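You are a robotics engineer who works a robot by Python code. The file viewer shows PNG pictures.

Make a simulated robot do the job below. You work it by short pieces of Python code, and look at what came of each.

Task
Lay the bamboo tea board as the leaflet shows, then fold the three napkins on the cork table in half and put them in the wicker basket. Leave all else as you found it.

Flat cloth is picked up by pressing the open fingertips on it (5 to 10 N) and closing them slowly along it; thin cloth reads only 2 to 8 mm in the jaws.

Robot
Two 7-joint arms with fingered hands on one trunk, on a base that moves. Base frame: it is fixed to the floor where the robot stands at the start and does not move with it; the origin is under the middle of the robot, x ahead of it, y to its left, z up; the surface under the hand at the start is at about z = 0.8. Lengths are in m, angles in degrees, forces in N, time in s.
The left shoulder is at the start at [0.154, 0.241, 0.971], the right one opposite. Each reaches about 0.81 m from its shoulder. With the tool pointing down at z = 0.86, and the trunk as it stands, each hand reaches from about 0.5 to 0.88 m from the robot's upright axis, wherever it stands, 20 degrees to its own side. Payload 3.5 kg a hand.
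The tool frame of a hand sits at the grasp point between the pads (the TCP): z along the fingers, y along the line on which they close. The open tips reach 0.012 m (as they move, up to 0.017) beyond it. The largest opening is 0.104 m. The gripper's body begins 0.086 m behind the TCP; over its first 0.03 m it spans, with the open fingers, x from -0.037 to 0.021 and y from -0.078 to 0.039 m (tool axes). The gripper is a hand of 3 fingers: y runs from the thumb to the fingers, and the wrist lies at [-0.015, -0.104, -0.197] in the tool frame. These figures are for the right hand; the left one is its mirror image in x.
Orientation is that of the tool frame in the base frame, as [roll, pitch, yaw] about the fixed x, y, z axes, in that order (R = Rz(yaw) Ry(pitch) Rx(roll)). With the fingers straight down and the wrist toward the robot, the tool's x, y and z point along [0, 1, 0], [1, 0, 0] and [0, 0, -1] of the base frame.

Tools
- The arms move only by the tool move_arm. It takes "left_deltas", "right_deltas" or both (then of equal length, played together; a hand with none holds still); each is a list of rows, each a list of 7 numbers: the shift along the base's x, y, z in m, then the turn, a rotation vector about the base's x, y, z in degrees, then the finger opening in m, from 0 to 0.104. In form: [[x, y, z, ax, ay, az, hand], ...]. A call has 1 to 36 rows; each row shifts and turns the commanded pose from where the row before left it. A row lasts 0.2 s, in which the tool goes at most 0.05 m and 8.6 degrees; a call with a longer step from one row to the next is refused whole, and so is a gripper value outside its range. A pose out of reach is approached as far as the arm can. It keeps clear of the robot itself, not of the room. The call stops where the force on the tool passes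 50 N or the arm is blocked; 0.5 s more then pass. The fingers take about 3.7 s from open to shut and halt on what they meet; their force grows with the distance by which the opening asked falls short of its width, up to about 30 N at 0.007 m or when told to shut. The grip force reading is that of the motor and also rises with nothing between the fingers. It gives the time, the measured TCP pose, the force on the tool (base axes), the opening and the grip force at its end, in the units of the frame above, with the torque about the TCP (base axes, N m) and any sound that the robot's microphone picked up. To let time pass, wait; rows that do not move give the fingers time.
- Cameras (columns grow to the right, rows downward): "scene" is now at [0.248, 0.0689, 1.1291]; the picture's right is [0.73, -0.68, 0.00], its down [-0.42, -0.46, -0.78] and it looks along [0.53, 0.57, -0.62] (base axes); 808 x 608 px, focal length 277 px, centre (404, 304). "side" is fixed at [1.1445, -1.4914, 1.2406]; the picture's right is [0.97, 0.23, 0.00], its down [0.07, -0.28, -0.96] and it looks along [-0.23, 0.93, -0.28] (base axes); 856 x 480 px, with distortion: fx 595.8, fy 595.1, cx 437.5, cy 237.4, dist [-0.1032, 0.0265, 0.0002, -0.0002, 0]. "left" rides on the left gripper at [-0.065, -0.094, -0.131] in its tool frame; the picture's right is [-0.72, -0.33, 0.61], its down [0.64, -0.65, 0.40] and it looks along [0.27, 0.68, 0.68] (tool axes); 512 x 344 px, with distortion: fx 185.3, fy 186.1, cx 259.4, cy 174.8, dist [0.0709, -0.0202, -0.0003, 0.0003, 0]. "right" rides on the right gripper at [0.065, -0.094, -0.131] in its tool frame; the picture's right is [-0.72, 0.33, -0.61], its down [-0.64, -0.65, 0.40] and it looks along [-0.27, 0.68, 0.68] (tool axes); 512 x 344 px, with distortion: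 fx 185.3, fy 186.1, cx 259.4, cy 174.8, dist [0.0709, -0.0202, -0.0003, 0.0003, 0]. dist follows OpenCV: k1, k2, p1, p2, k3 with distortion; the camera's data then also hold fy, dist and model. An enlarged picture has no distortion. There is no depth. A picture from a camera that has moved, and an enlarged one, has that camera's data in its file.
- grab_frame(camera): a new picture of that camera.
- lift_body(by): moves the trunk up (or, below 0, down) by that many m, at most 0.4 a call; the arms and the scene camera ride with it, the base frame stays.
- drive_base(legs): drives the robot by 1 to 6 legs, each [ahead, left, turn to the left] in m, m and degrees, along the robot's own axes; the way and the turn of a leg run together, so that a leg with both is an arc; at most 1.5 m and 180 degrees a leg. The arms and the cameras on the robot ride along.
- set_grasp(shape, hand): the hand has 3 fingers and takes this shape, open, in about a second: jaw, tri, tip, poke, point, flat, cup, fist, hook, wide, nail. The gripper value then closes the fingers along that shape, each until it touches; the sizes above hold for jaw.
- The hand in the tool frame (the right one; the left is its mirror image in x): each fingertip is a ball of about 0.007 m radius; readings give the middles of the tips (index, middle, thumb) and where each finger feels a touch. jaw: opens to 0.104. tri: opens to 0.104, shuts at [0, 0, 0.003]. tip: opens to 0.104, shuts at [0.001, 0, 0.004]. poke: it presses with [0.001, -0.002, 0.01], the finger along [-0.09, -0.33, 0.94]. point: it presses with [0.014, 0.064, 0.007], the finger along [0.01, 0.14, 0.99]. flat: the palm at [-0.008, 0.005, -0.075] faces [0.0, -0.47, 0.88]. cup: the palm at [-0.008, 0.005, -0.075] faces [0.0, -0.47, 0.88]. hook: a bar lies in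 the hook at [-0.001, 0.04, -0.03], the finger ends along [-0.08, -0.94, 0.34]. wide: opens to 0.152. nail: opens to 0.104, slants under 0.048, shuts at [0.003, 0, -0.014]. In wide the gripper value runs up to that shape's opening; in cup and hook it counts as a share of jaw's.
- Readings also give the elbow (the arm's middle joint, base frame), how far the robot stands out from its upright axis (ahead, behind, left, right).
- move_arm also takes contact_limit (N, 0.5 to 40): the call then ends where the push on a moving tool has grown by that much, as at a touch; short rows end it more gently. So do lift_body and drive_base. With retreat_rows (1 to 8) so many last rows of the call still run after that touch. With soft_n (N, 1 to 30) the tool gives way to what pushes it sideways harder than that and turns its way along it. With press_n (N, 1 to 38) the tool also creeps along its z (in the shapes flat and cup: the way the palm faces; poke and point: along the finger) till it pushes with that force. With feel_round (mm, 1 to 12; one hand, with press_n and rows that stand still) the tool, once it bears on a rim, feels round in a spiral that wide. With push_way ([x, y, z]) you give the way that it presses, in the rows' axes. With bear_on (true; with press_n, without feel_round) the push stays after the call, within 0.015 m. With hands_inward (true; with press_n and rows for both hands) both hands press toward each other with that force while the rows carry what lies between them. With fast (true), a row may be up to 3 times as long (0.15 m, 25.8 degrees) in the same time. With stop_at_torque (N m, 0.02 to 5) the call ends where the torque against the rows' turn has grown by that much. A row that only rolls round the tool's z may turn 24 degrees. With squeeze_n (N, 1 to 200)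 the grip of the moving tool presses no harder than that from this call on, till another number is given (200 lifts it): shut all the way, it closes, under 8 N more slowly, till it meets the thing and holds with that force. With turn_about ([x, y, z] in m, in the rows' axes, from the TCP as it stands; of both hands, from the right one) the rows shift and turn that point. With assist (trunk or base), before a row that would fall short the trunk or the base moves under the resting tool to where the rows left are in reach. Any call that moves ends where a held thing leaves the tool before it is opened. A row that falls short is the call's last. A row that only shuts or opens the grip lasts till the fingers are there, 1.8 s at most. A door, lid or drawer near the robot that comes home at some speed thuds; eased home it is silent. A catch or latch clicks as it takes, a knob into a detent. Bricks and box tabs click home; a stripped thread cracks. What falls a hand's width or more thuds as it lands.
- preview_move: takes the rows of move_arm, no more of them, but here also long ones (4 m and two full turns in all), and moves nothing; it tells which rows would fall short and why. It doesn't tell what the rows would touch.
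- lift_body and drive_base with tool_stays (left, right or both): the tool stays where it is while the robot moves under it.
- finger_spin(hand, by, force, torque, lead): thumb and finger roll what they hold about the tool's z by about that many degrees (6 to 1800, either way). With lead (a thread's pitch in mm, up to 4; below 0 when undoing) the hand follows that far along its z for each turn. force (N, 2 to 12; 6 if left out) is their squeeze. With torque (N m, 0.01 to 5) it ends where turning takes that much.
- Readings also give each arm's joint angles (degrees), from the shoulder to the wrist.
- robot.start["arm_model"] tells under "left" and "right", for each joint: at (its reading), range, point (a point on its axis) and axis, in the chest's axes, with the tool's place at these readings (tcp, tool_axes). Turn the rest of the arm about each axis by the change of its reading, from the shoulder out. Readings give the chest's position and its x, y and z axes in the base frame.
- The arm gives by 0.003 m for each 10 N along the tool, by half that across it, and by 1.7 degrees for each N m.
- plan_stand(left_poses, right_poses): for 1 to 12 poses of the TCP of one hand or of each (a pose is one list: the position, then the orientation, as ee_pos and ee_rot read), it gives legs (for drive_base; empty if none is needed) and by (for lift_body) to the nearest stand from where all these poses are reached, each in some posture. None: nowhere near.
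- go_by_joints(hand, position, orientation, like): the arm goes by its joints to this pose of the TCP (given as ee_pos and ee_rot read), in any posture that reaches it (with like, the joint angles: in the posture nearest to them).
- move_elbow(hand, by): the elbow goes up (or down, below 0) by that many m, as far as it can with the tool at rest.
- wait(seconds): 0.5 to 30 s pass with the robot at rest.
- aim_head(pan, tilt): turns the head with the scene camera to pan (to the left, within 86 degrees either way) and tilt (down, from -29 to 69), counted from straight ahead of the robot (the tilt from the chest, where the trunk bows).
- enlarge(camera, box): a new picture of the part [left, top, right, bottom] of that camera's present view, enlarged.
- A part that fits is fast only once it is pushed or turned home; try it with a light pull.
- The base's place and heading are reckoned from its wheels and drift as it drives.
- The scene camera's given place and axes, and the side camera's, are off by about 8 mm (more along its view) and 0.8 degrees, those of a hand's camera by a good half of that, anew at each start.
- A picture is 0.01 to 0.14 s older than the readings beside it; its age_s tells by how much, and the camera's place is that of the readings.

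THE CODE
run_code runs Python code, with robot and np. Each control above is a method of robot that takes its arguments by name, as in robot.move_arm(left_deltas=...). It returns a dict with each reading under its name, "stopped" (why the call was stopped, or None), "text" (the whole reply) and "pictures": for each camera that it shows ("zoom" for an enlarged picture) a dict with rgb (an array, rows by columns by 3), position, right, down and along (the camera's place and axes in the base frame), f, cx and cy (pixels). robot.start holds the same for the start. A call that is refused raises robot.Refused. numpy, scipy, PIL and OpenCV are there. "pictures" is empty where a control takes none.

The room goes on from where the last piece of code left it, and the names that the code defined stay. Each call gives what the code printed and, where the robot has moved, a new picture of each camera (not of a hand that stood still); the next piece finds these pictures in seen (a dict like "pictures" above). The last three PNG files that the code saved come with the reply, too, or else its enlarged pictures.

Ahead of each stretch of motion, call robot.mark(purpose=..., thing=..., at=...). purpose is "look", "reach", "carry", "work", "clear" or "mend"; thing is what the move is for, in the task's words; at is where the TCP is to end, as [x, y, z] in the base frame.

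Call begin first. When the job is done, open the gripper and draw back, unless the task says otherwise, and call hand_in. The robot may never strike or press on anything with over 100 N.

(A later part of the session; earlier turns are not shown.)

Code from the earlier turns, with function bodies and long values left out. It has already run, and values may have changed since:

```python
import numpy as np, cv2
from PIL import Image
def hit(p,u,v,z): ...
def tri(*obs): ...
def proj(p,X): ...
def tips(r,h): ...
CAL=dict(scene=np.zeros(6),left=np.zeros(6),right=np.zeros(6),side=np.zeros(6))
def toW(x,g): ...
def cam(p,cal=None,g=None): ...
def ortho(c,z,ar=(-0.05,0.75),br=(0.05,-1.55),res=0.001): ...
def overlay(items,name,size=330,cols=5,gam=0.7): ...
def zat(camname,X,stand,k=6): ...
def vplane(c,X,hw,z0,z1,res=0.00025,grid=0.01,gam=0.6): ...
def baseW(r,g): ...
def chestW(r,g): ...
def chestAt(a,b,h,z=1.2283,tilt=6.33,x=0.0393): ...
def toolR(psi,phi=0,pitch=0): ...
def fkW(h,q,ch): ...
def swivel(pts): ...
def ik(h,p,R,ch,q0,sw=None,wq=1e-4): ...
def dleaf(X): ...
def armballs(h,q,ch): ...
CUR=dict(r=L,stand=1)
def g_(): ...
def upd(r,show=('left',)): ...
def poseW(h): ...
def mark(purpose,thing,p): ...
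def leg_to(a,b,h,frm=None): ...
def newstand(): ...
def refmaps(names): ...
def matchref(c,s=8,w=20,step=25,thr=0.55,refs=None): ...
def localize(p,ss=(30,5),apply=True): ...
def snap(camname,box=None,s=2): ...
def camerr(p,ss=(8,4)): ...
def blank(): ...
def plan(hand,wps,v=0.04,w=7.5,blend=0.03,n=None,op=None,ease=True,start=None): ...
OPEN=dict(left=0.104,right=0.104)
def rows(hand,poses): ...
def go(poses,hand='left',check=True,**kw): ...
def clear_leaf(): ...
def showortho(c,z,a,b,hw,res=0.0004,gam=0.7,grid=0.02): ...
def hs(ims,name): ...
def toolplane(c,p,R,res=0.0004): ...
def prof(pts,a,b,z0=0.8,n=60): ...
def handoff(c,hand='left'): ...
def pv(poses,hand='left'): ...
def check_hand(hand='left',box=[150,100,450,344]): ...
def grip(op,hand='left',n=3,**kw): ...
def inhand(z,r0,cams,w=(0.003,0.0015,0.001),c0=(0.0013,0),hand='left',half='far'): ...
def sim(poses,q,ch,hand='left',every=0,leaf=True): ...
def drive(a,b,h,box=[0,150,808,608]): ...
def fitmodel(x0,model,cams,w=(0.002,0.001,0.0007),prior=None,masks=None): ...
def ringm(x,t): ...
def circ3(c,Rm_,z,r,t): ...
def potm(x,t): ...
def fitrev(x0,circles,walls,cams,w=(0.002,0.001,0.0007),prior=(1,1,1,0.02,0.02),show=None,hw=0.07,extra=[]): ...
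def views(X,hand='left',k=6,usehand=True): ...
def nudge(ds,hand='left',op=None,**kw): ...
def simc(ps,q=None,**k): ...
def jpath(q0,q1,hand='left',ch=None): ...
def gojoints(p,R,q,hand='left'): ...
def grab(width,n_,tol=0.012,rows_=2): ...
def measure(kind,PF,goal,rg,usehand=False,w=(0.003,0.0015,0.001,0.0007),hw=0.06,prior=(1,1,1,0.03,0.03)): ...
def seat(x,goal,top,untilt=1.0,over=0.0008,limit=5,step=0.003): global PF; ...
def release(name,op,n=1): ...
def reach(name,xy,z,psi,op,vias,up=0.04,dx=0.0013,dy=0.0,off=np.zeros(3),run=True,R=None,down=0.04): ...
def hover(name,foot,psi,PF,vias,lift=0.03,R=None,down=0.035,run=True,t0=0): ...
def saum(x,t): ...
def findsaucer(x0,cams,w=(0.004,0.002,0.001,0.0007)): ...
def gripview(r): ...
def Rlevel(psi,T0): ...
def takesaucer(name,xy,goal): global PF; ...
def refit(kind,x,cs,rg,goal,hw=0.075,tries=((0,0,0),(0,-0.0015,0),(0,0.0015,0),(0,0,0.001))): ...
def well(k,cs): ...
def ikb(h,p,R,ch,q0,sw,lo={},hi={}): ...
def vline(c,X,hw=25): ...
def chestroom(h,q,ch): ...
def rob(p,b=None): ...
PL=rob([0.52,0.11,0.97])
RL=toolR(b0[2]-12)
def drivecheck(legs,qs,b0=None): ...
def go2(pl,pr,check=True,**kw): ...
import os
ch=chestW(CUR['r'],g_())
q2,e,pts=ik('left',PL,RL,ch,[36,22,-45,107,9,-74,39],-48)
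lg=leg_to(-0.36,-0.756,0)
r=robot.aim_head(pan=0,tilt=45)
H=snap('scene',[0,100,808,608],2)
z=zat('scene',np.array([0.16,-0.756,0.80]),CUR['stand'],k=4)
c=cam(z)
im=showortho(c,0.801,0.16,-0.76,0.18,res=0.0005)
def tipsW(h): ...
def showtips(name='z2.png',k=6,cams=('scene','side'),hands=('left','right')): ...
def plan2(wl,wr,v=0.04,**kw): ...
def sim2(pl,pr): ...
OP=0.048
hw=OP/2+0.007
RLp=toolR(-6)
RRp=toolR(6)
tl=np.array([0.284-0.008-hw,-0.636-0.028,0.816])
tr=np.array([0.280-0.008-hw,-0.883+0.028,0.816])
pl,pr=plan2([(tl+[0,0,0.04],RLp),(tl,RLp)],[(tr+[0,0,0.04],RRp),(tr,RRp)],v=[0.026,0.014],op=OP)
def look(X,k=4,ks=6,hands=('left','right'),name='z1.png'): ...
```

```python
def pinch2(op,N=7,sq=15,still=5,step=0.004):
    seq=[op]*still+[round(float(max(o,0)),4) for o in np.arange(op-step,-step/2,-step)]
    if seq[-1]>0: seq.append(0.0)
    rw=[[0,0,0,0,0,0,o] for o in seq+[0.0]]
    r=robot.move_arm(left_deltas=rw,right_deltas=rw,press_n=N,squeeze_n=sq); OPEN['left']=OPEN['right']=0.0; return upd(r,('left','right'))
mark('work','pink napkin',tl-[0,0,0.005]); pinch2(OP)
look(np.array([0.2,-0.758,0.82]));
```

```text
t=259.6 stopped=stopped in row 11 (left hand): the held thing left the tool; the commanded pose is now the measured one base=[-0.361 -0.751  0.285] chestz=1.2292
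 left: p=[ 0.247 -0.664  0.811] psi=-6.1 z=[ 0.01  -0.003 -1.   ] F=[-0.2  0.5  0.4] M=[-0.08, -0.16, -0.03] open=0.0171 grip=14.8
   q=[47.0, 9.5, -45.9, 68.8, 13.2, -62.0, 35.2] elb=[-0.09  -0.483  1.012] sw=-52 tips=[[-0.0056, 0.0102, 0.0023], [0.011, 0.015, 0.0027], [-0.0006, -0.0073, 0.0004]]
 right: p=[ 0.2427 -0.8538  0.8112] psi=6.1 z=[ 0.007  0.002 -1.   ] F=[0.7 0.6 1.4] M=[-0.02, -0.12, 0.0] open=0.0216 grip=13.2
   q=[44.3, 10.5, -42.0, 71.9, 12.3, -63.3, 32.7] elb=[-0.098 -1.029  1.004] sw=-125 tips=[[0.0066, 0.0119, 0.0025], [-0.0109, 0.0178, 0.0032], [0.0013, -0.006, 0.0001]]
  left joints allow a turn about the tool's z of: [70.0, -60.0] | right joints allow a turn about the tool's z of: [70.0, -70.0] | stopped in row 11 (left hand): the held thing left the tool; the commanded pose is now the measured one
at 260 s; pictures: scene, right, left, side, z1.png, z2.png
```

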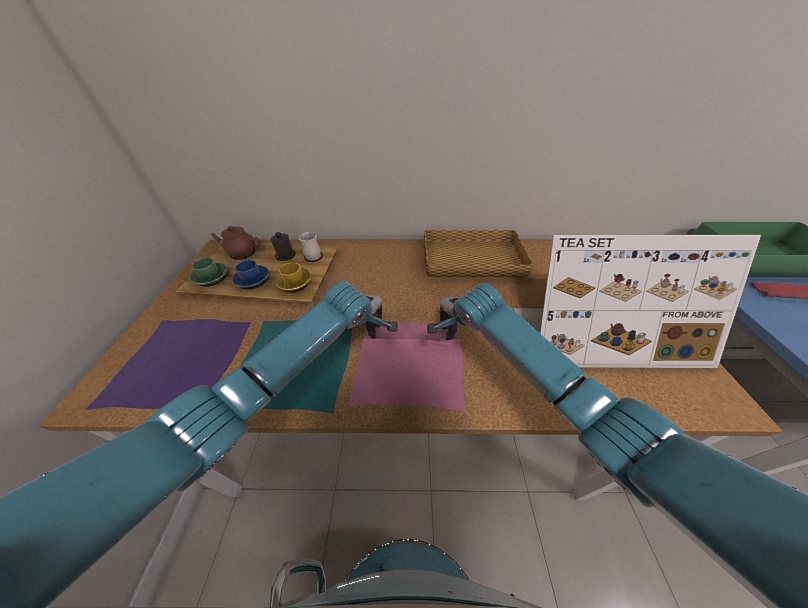

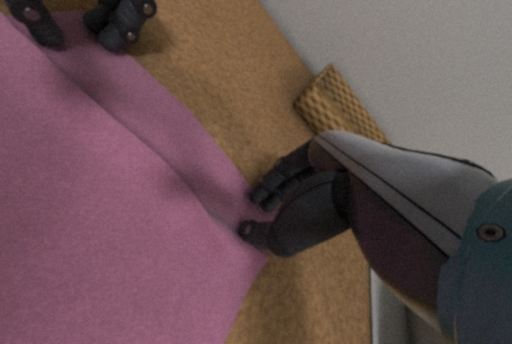

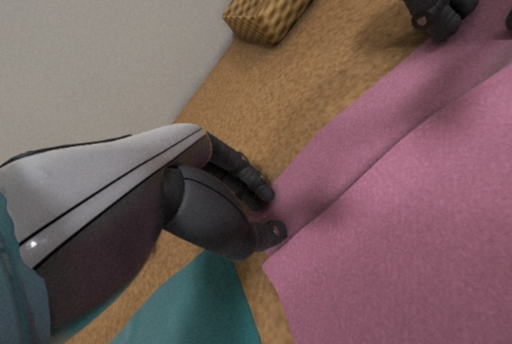

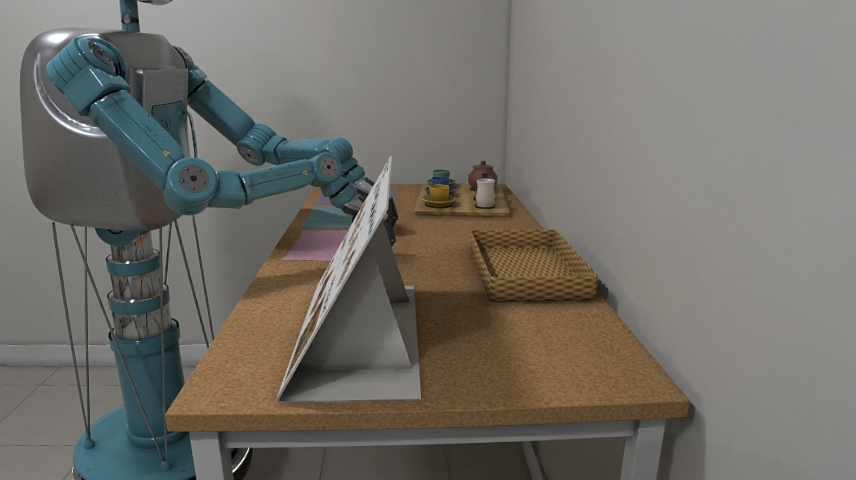

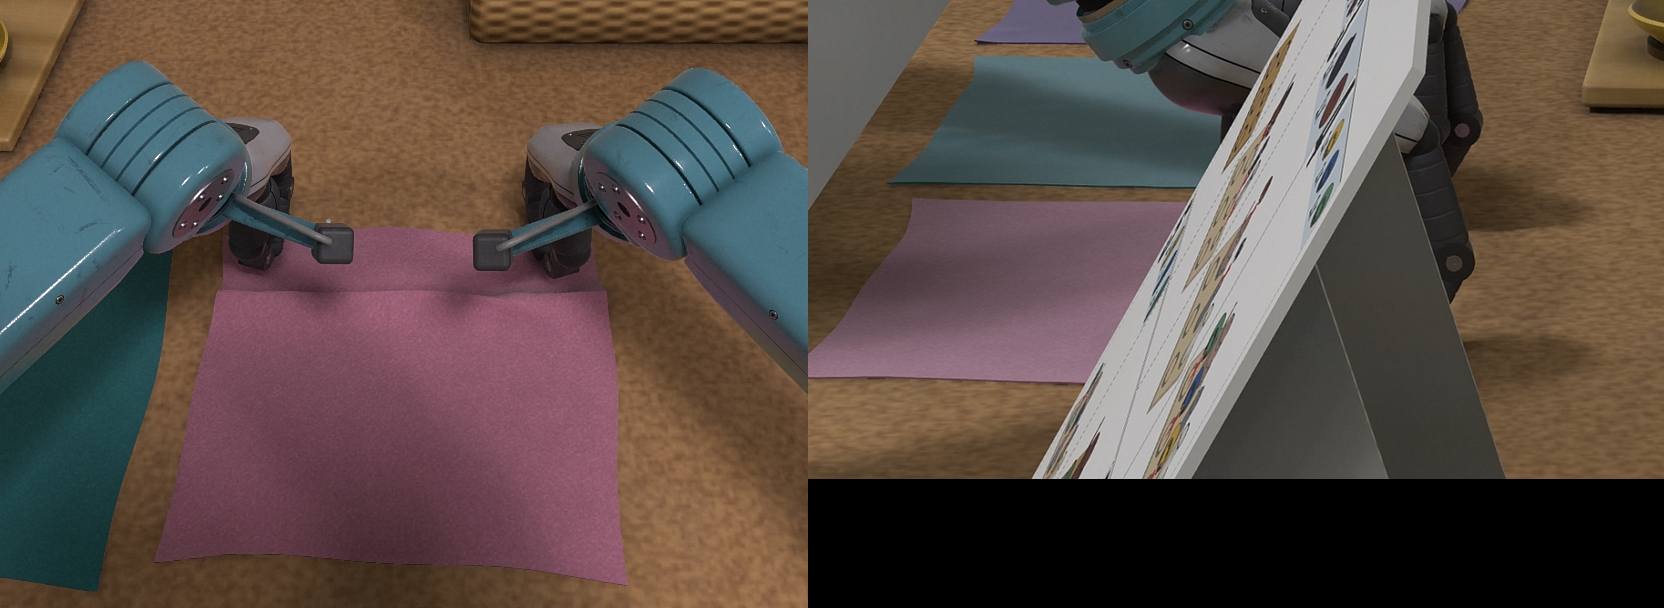

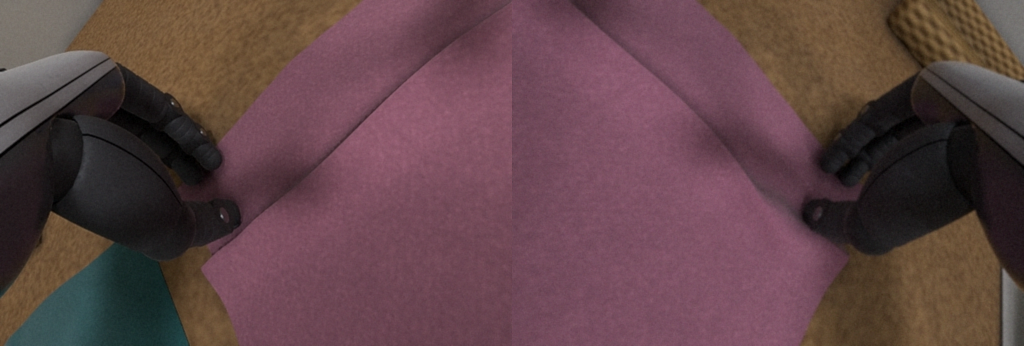

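```python
print(CUR['r']['text'])
z=zat('scene',np.array([0.16,-0.756,0.80]),CUR['stand'],k=5); c=cam(z)
im=showortho(c,0.801,0.16,-0.76,0.16,res=0.0004); Image.fromarray(im).save('z1.png')
a=robot.enlarge(camera='left',box=[225,170,345,290])['pictures']['zoom']; b=robot.enlarge(camera='right',box=[190,170,310,290])['pictures']['zoom']
g=lambda im:(255*(im/255.)**0.6).astype(np.uint8)
hs([cv2.resize(g(a['rgb']),None,fx=2,fy=2,interpolation=cv2.INTER_CUBIC),cv2.resize(g(b['rgb']),None,fx=2,fy=2,interpolation=cv2.INTER_CUBIC)],'z2.png')
a=robot.enlarge(camera='left',box=[350,0,512,110])['pictures']['zoom']; b=robot.enlarge(camera='right',box=[0,0,162,110])['pictures']['zoom']
hs([cv2.resize(g(a['rgb']),None,fx=1.6,fy=1.6,interpolation=cv2.INTER_CUBIC),cv2.resize(g(b['rgb']),None,fx=1.6,fy=1.6,interpolation=cv2.INTER_CUBIC)],'z3.png')
```

```text
t: 259.6
left_ee_pos: [0.6506, -0.0952, 0.811]
left_ee_rot: [179.4, 0.1, 97.6]
left_contact_force: [-0.3, 0.4, 0.4]
left_mean force: [0.32, 0.24, 5.83]
left_torque: [-0.08, -0.16, -0.03]
left_opening: 0.0171
left_finger_force: 14.8
left_shape: jaw
left_fingertips: [[-0.0056, 0.0102, 0.0023], [0.011, 0.015, 0.0027], [-0.0006, -0.0073, 0.0004]]
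left_joint angles: [47.0, 9.5, -45.9, 68.8, 13.2, -62.0, 35.2]
left_elbow: [0.28, 0.001, 1.012]
right_ee_pos: [0.6914, -0.2806, 0.8112]
right_ee_rot: [179.6, -0.1, 109.8]
right_contact_force: [0.5, 0.7, 1.4]
right_mean force: [1.52, 0.47, 5.72]
right_torque: [-0.02, -0.12, 0.0]
right_opening: 0.0216
right_finger_force: 13.2
right_shape: jaw
right_fingertips: [[0.0066, 0.0119, 0.0025], [-0.0109, 0.0178, 0.0032], [0.0013, -0.006, 0.0001]]
right_joint angles: [44.3, 10.5, -42.0, 71.9, 12.3, -63.3, 32.7]
right_elbow: [0.402, -0.532, 1.004]
left joints allow a turn about the tool's z of: [70.0, -60.0]
right joints allow a turn about the tool's z of: [70.0, -70.0]
trunk travel left (down, up): [-0.323, 0.431]
robot x, y, heading: [0.0808, -0.3235, 14.0]
stands out: [0.66, 0.24, 0.35, 0.35]
chest position: [0.1204, -0.3165, 1.2292]
chest axes: [[0.9648, 0.2391, -0.1095], [-0.2406, 0.9706, 0.0], [0.1063, 0.0264, 0.994]]
head pan, tilt: [0.0, 45.1]
stopped in row 11 (left hand): the held thing left the tool; the commanded pose is now the measured one
at 260 s; pictures: z1.png, z3.png
```

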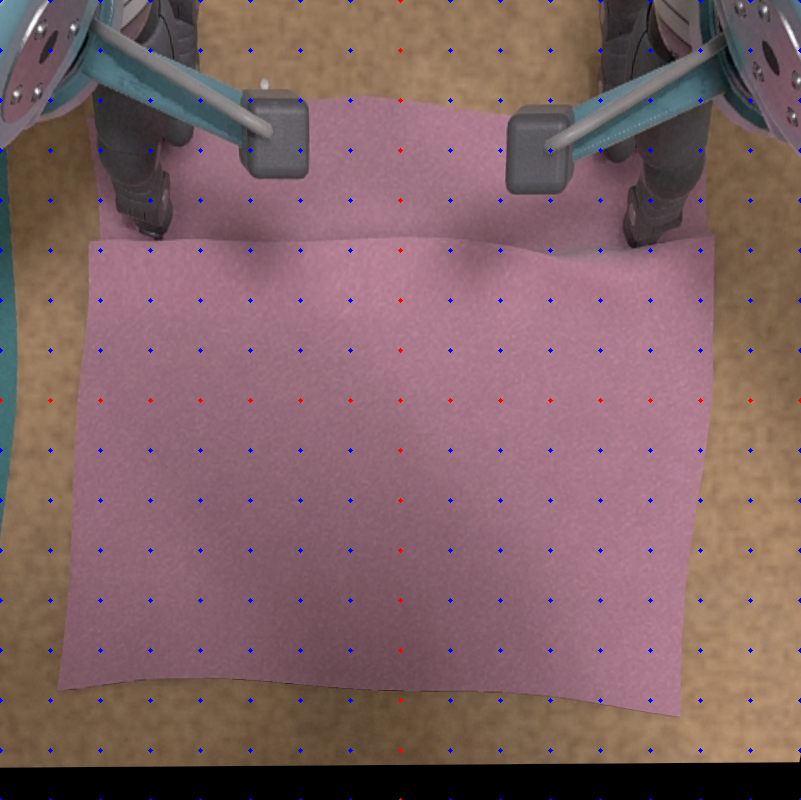

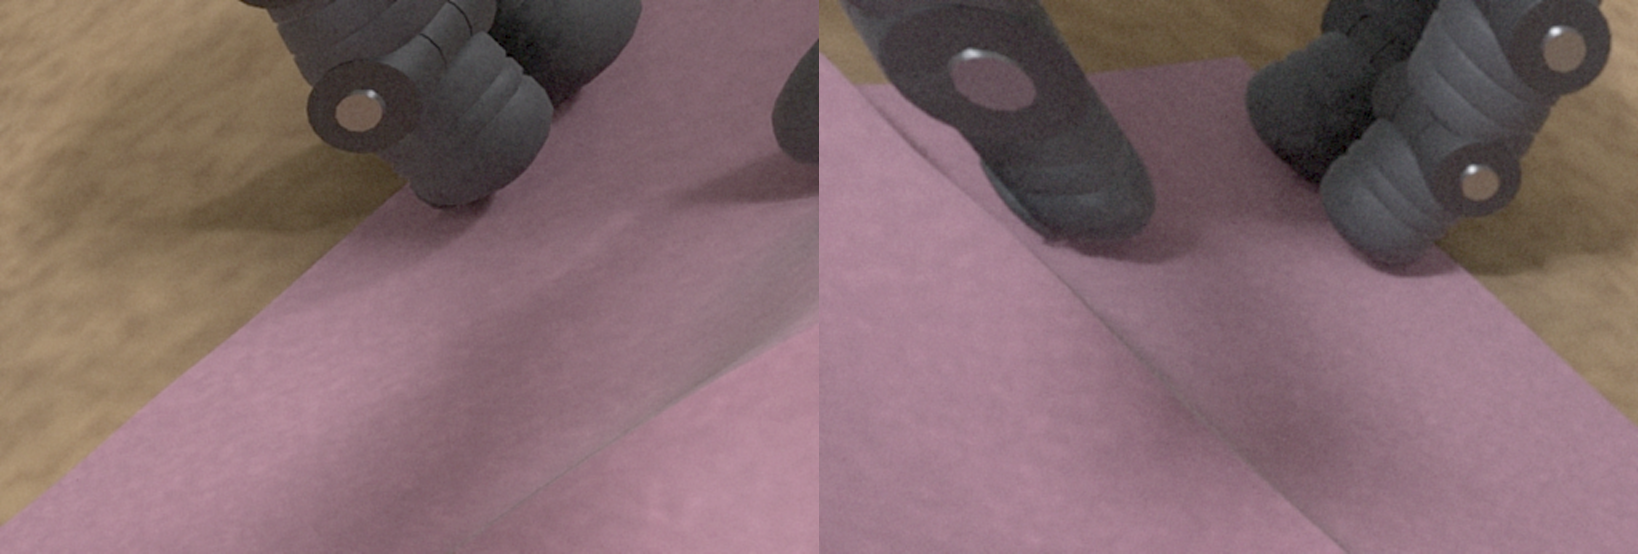

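```python
print(os.getcwd())
a=robot.enlarge(camera='left',box=[220,175,340,295])['pictures']['zoom']; b=robot.enlarge(camera='right',box=[190,170,310,290])['pictures']['zoom']
print(a['rgb'].shape)
hs([cv2.resize(g(a['rgb']),None,fx=1.5,fy=1.5,interpolation=cv2.INTER_CUBIC),cv2.resize(g(b['rgb']),None,fx=1.5,fy=1.5,interpolation=cv2.INTER_CUBIC)],'z2.png')
a['cam']='left'; a['stand']=CUR['stand']; cl=cam(a); b['cam']='right'; b['stand']=CUR['stand']; cr=cam(b)
z=zat('scene',np.array([0.21,-0.66,0.80]),CUR['stand'],k=12); z2=zat('scene',np.array([0.21,-0.86,0.80]),CUR['stand'],k=12); hs([g(z['rgb'])[::1,100:700],g(z2['rgb'])[:,100:700]],'z1.png')
print(np.round(tipsW('left'),4),np.round(tipsW('right'),4))
```

```text
/workdir/runs/start0
(346, 512, 3)
[[ 0.2566 -0.6707  0.8088]
 [ 0.2632 -0.6547  0.8084]
 [ 0.2397 -0.6639  0.8105]] [[ 0.2539 -0.846   0.8088]
 [ 0.2616 -0.8628  0.8081]
 [ 0.2366 -0.8532  0.8111]]
at 260 s; pictures: z2.png, z1.png
```

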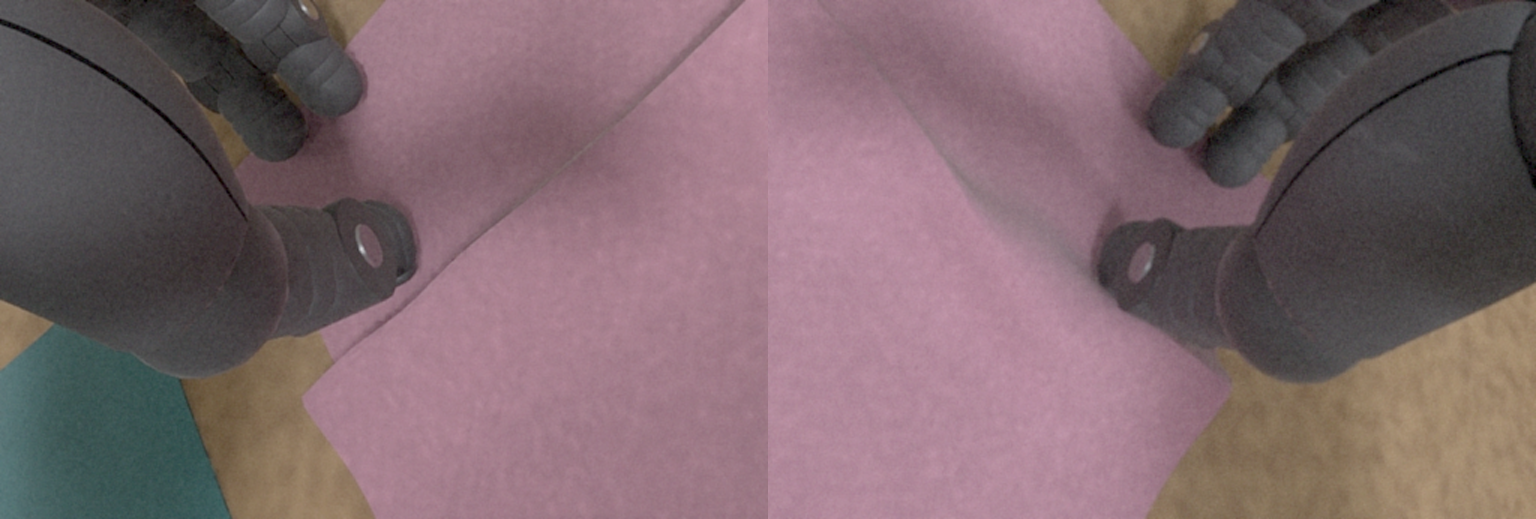

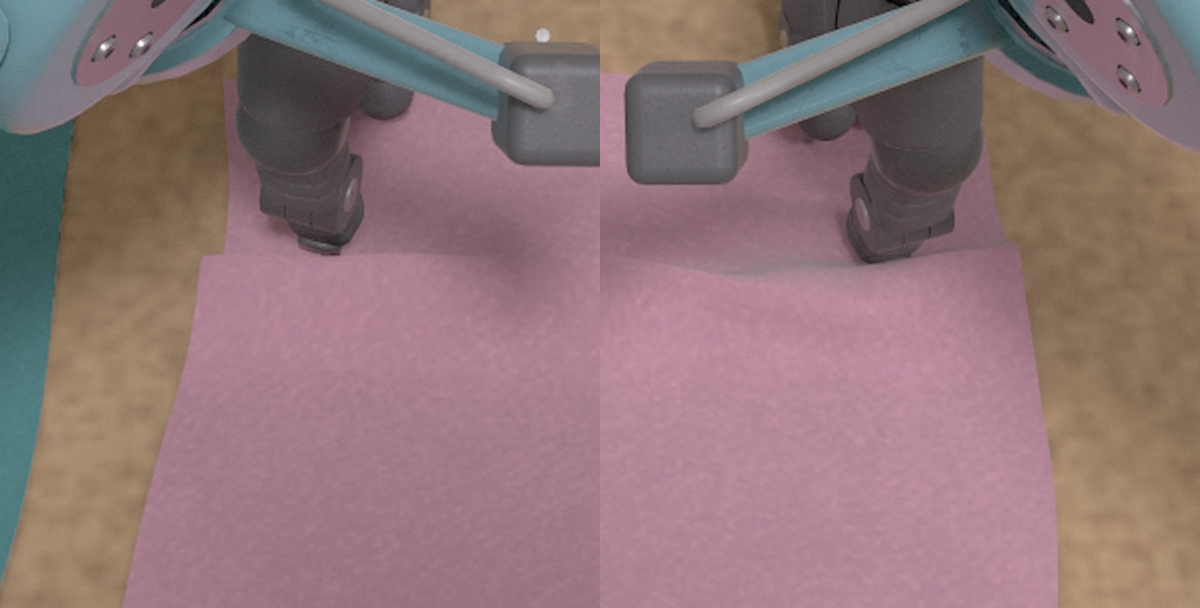

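```python
cs1=cam(z); cs2=cam(z2)
print('left crest',tri((cs1,303,257),(cl,303/1.5,398/1.5)))
print('right crest',tri((cs2,1018-600+100,250),(cr,(1232-768)/1.5,385/1.5)))
print('left back corner',hit(cs1,325,79,0.801))
for u,v in ((325,252),(330,180)): print('edge',hit(cs1,u,v,0.801))
print('cl', hit(cl,334/1.5,361/1.5,0.801),hit(cl,319/1.5,335/1.5,0.801))
zs=zat('side',np.array([0.17,-0.76,0.80]),-1,k=12); Image.fromarray(g(zs['rgb'])).save('z1.png')
f=robot.grab_frame(camera='left')['pictures']['left']; f['cam']='left'; f['stand']=CUR['stand']
zz=robot.enlarge(camera='left',box=[400,0,512,76])['pictures']['zoom']; zz2=robot.enlarge(camera='right',box=[0,0,112,76])['pictures']['zoom']; hs([cv2.resize(g(q['rgb']),None,fx=1.5,fy=1.5) for q in (zz,zz2)],'z2.png')
```

```text
left crest (array([ 0.2151, -0.6376,  0.8115]), [0.0001, 0.0001])
right crest (array([ 0.2161, -0.8827,  0.8133]), [0.0007, 0.0007])
left back corner [ 0.2732 -0.6348  0.801 ]
edge [ 0.2246 -0.6401  0.801 ]
edge [ 0.2443 -0.6391  0.801 ]
cl [ 0.2218 -0.6404  0.801 ] [ 0.2279 -0.6399  0.801 ]
at 260 s; pictures: z1.png, z2.png
```

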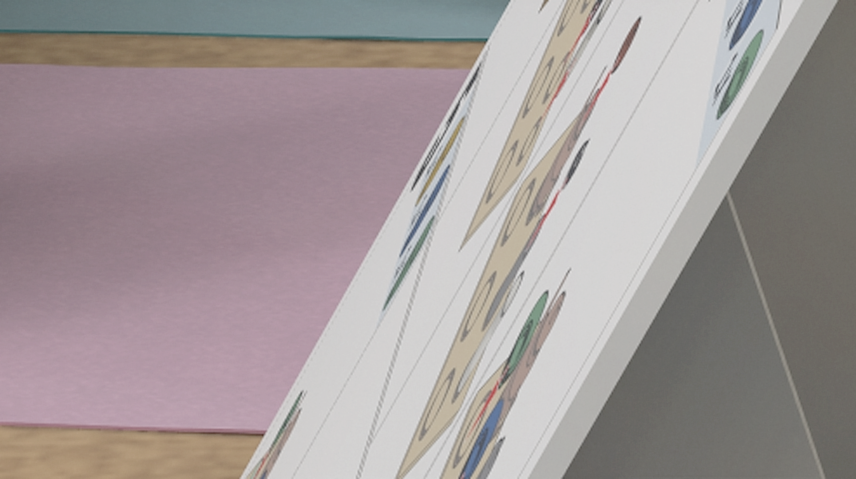

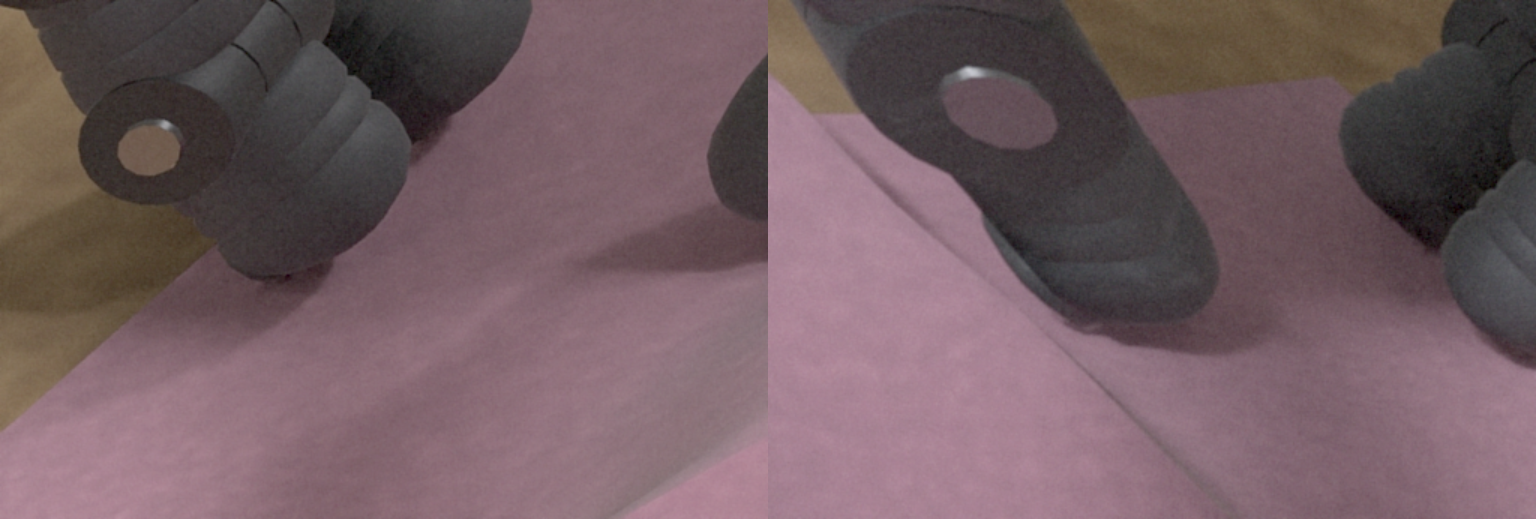

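```python
def tipsover(camname,box,hands=('left','right'),sc=1.5,pts=None):
    z=robot.enlarge(camera=camname,box=box)['pictures']['zoom']; z['cam']=camname; z['stand']=-1 if camname=='side' else CUR['stand']; c=cam(z)
    im=cv2.resize(g(z['rgb']),None,fx=sc,fy=sc,interpolation=cv2.INTER_CUBIC)
    for h in hands:
        for t in tipsW(h):
            d=(t-c['position'])@c['along']
            if d<0.02: continue
            u,v=proj(c,t)[0]*sc; rad=0.007*c['f']/d*sc
            if abs(u)<5000 and abs(v)<5000: cv2.circle(im,(int(u),int(v)),int(rad),(255,0,0) if h=='left' else (0,255,0),1)
    return im,c
i1,c1=tipsover('left',[220,175,340,256]); i2,c2=tipsover('right',[0,0,160,108]); hs([i1,i2],'z1.png')
i1,c1=tipsover('right',[190,175,310,256]); i2,c2=tipsover('left',[352,0,512,108]); hs([i1,i2],'z2.png')
print({k:v for k,v in robot.grab_frame(camera='left').items() if k not in ('pictures',)})
```

```text
{'stopped': None, 'text': 'taken', 'taken': ''}
at 260 s; pictures: z1.png, z2.png
```

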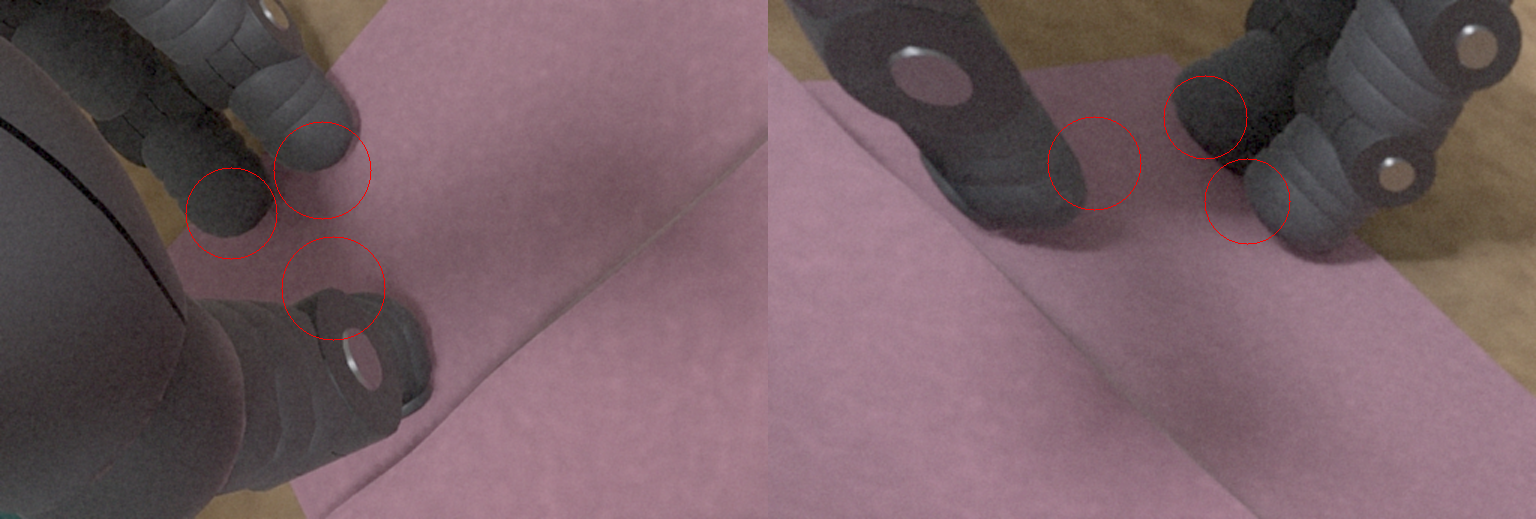

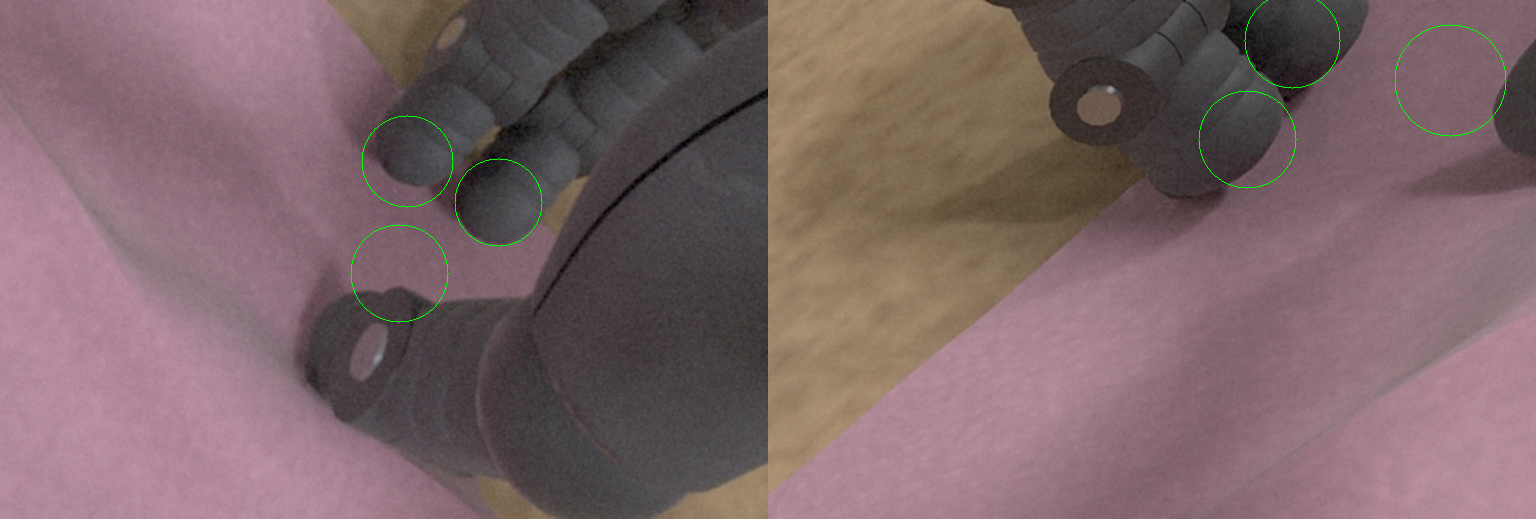

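```python
mark('mend','pink napkin',tl-[0,0,0.005])
rw=[[0,0,0,0,0,0,0.024]]*3+[[0,0,0,0,0,0,0.0]]*2
r=robot.move_arm(left_deltas=rw,right_deltas=rw,press_n=5,squeeze_n=7); upd(r,('left','right')); print([l for l in r['text'].split('\n') if 'mean' in l])
def close4(name='z1.png'):
    i1,_=tipsover('left',[220,170,350,258]); i2,_=tipsover('right',[180,170,310,258]); i3,_=tipsover('right',[0,0,170,114]); i4,_=tipsover('left',[342,0,512,114])
    h=min(i.shape[0] for i in (i1,i2,i3,i4)); w=min(i.shape[1] for i in (i1,i2,i3,i4))
    Image.fromarray(np.vstack([np.hstack([i1[:h,:w],i2[:h,:w]]),np.hstack([i3[:h,:w],i4[:h,:w]])])).save(name)
close4('z2.png')
z=zat('scene',np.array([0.16,-0.756,0.80]),CUR['stand'],k=5); Image.fromarray(showortho(cam(z),0.801,0.16,-0.76,0.16,res=0.0004)).save('z1.png')
```

```text
t=263.0 stopped=stopped in row 5 (right hand): the held thing left the tool; the commanded pose is now the measured one base=[-0.361 -0.751  0.285] chestz=1.2292
 left: p=[ 0.2479 -0.6651  0.8119] psi=-6.1 z=[ 0.007 -0.002 -1.   ] F=[-0.4  0.1 -0.4] M=[-0.02, -0.08, 0.02] open=0.0 grip=6.9
   q=[47.3, 9.2, -45.9, 68.4, 13.3, -62.1, 35.1] elb=[-0.089 -0.484  1.013] sw=-52 tips=[[-0.0062, 0.0005, 0.0025], [0.0108, -0.0011, 0.0026], [0.0001, -0.0102, 0.0026]]
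 right: p=[ 0.2435 -0.8534  0.8131] psi=6.1 z=[ 0.007  0.002 -1.   ] F=[-0.1  0.2  3.1] M=[0.05, -0.04, 0.02] open=0.0 grip=0.1
   q=[44.5, 10.4, -42.0, 71.8, 12.4, -63.5, 32.6] elb=[-0.097 -1.029  1.004] sw=-125 tips=[[0.0055, 0.0091, 0.0041], [-0.0111, 0.0008, 0.0038], [0.0015, -0.005, 0.0037]]
  left joints allow a turn about the tool's z of: [70.0, -60.0] | right joints allow a turn about the tool's z of: [70.0, -70.0] | stopped in row 5 (right hand): the held thing left the tool; the commanded pose is now the measured one
['left_mean force: [-1.06, -0.02, 4.61]', 'right_mean force: [-0.68, 0.25, 4.68]']
at 263 s; pictures: scene, right, left, side, z2.png, z1.png
```

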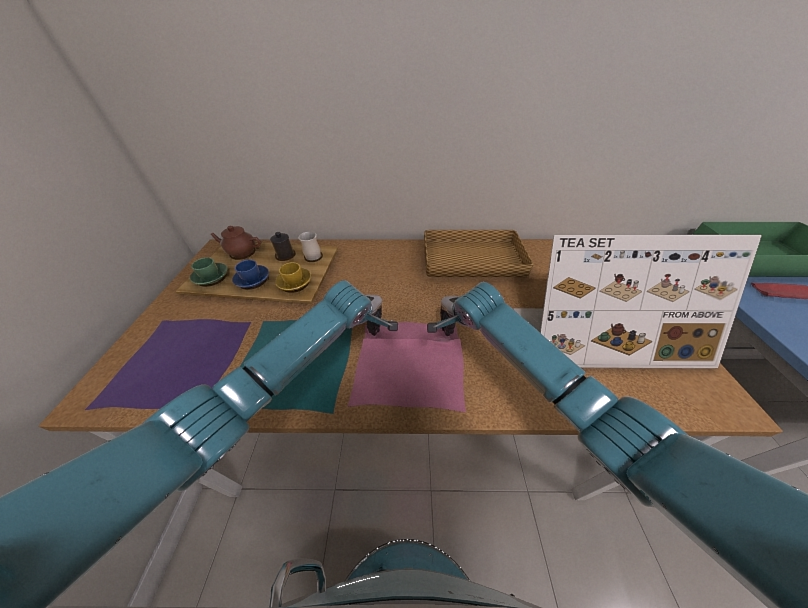

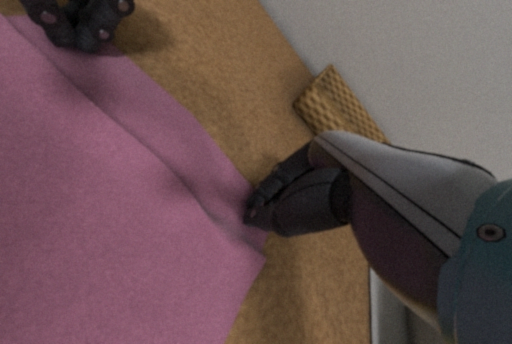

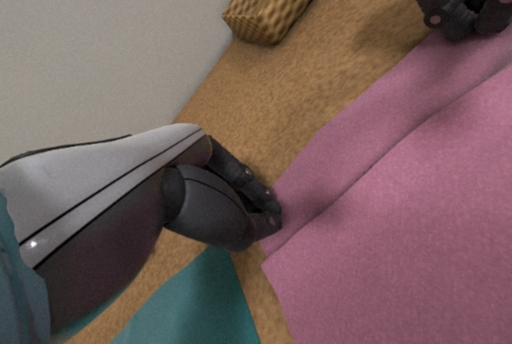

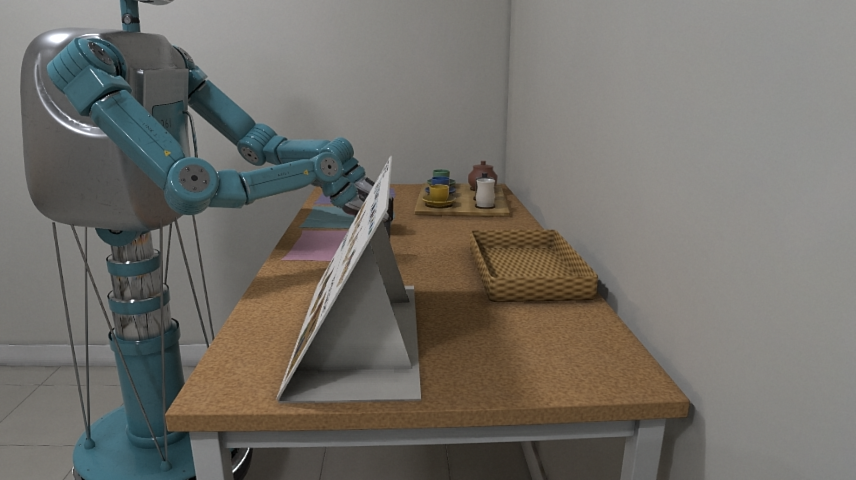

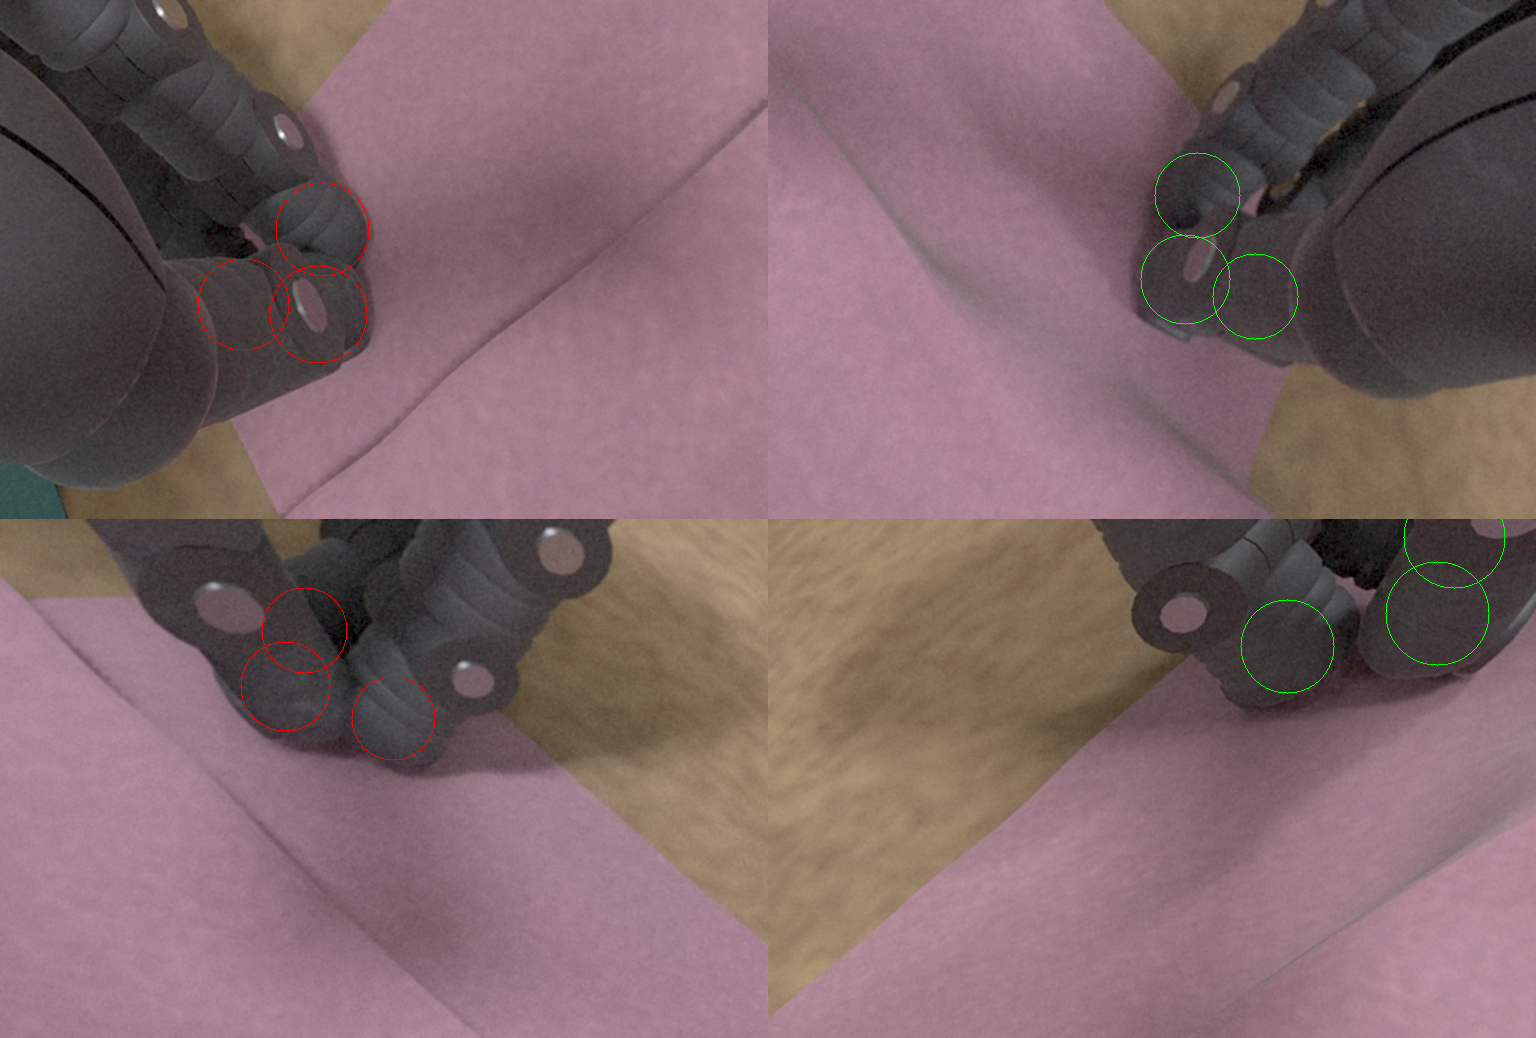

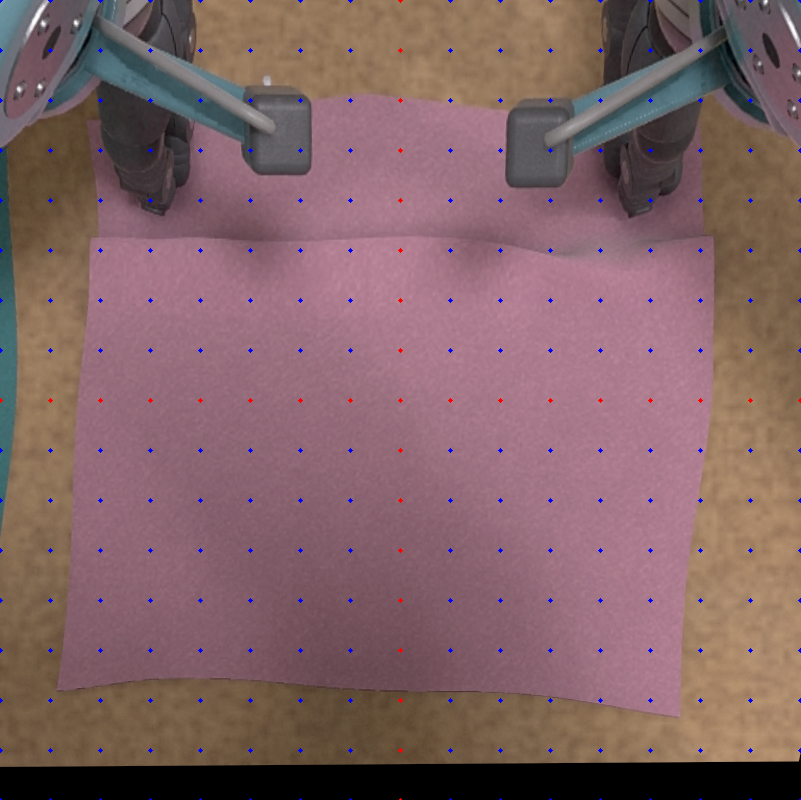

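```python
import time
HL=snap('left',[200,0,512,344],4); HR=snap('right',[0,0,312,344],4); cL=cam(HL); cR=cam(HR); blank()
ims=[ortho(c,0.801,(0.12,0.30),(-0.62,-0.90),0.0004)[0] for c in (cL,cR)]
hs([g(i) for i in ims],'z1.png'); print(cL['position'],cR['position'])
```

```text
[ 0.1538 -0.7176  0.938 ] [ 0.1433 -0.7983  0.9457]
at 263 s; pictures: z0.png, z1.png
```

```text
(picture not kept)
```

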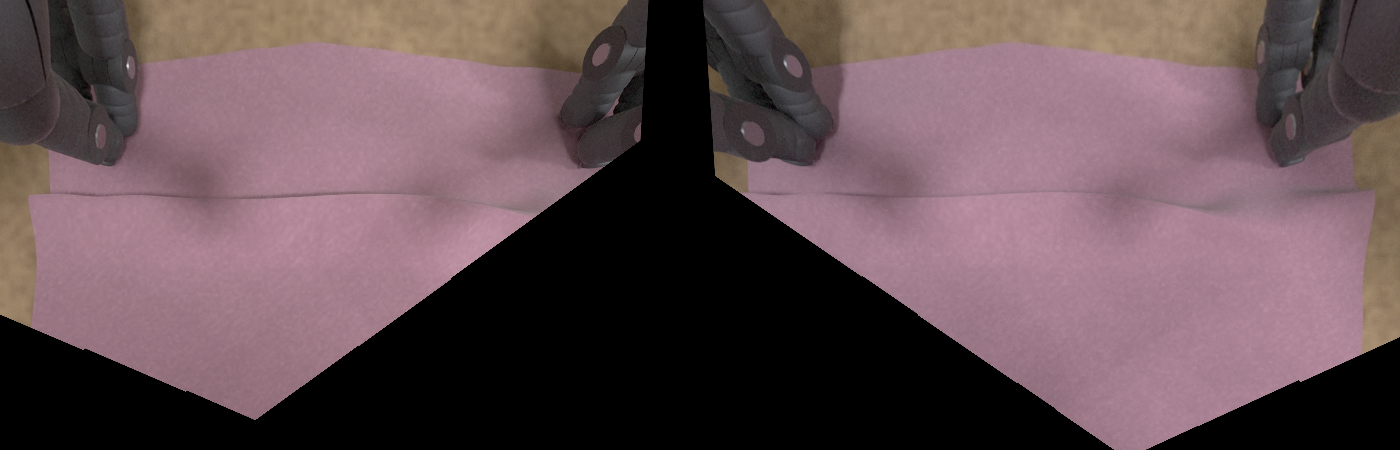

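```python
def heightmap(c1,c2,ar,br,zs,res=0.0004,win=15):
    sc=[]
    def prep(c,z):
        im=ortho(c,z,ar,br,res)[0].astype(np.float32).sum(2); m=im>0
        return cv2.GaussianBlur(im,(0,0),1.0)-cv2.GaussianBlur(im,(0,0),4),m
    for z in zs:
        (A,ma),(B,mb)=prep(c1,z),prep(c2,z); f=lambda x:cv2.blur(x,(win*3,win))
        s=f(A*B)/np.sqrt(f(A*A)*f(B*B)+1e-6); s[f((ma&mb).astype(np.float32))<0.999]=-1; sc.append(s)
    sc=np.array(sc); return np.array(zs)[sc.argmax(0)],sc.max(0),sc
zs=np.arange(0.794,0.826,0.0005)
Z,S,sc=heightmap(cL,cR,(0.14,0.30),(-0.66,-0.86),zs)
col=cv2.applyColorMap(np.clip((Z-0.796)/0.022*255,0,255).astype(np.uint8),cv2.COLORMAP_JET)[...,::-1].copy(); col[S<0.35]=0
cs=np.clip(sc[:,:,170:260].mean(2),0,1)[::-1,::-1]; cs=cv2.resize((cs*255).astype(np.uint8),(cs.shape[1]*2,int(len(zs)*2.5)),interpolation=cv2.INTER_NEAREST)
hs([col,np.dstack([cs]*3)],'z1.png')
pr=zs[sc[:,:,170:260].mean(2).argmax(0)]; aa=np.arange(0.30,0.14,-0.0004); print([(round(a,3),round(z,4)) for a,z in zip(aa[::10],pr[::10])])
```

```text
[(np.float64(0.3), np.float64(0.801)), (np.float64(0.296), np.float64(0.8015)), (np.float64(0.292), np.float64(0.801)), (np.float64(0.288), np.float64(0.801)), (np.float64(0.284), np.float64(0.8015)), (np.float64(0.28), np.float64(0.8025)), (np.float64(0.276), np.float64(0.803)), (np.float64(0.272), np.float64(0.8025)), (np.float64(0.268), np.float64(0.8025)), (np.float64(0.264), np.float64(0.802)), (np.float64(0.26), np.float64(0.802)), (np.float64(0.256), np.float64(0.8025)), (np.float64(0.252), np.float64(0.802)), (np.float64(0.248), np.float64(0.802)), (np.float64(0.244), np.float64(0.802)), (np.float64(0.24), np.float64(0.802)), (np.float64(0.236), np.float64(0.802)), (np.float64(0.232), np.float64(0.802)), (np.float64(0.228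), np.float64(0.802)), (np.float64(0.224), np.float64(0.8045)), (np.float64(0.22), np.float64(0.8105)), (np.float64(0.216), np.float64(0.8135)), (np.float64(0.212), np.float64(0.8135)), (np.float64(0.208), np.float64(0.81)), (np.float64(0.204), np.float64(0.8065)), (np.float64(0.2), np.float64(0.8045)), (np.float64(0.196), np.float64(0.803)), (np.float64(0.192), np.float64(0.802)), (np.float64(0.188), np.float64(0.8015)), (np.float64(0.184), np.float64(0.8015)), (np.float64(0.18), np.float64(0.8015)), (np.float64(0.176), np.float64(0.8015)), (np.float64(0.172), np.float64(0.8015)), (np.float64(0.168), np.float64(0.801)), (np.float64(0.164), np.float64(0.801)), (np.float64(0.16), np.float64(0.801)), (np.float64(0.156), np.float64(0.794)), (np.float64(0.152), np.float64(0.794)), (np.float64(0.148), np.float64(0.794)), (np.float64(0.144), np.float64(0.794))]
at 263 s; pictures: z1.png
```

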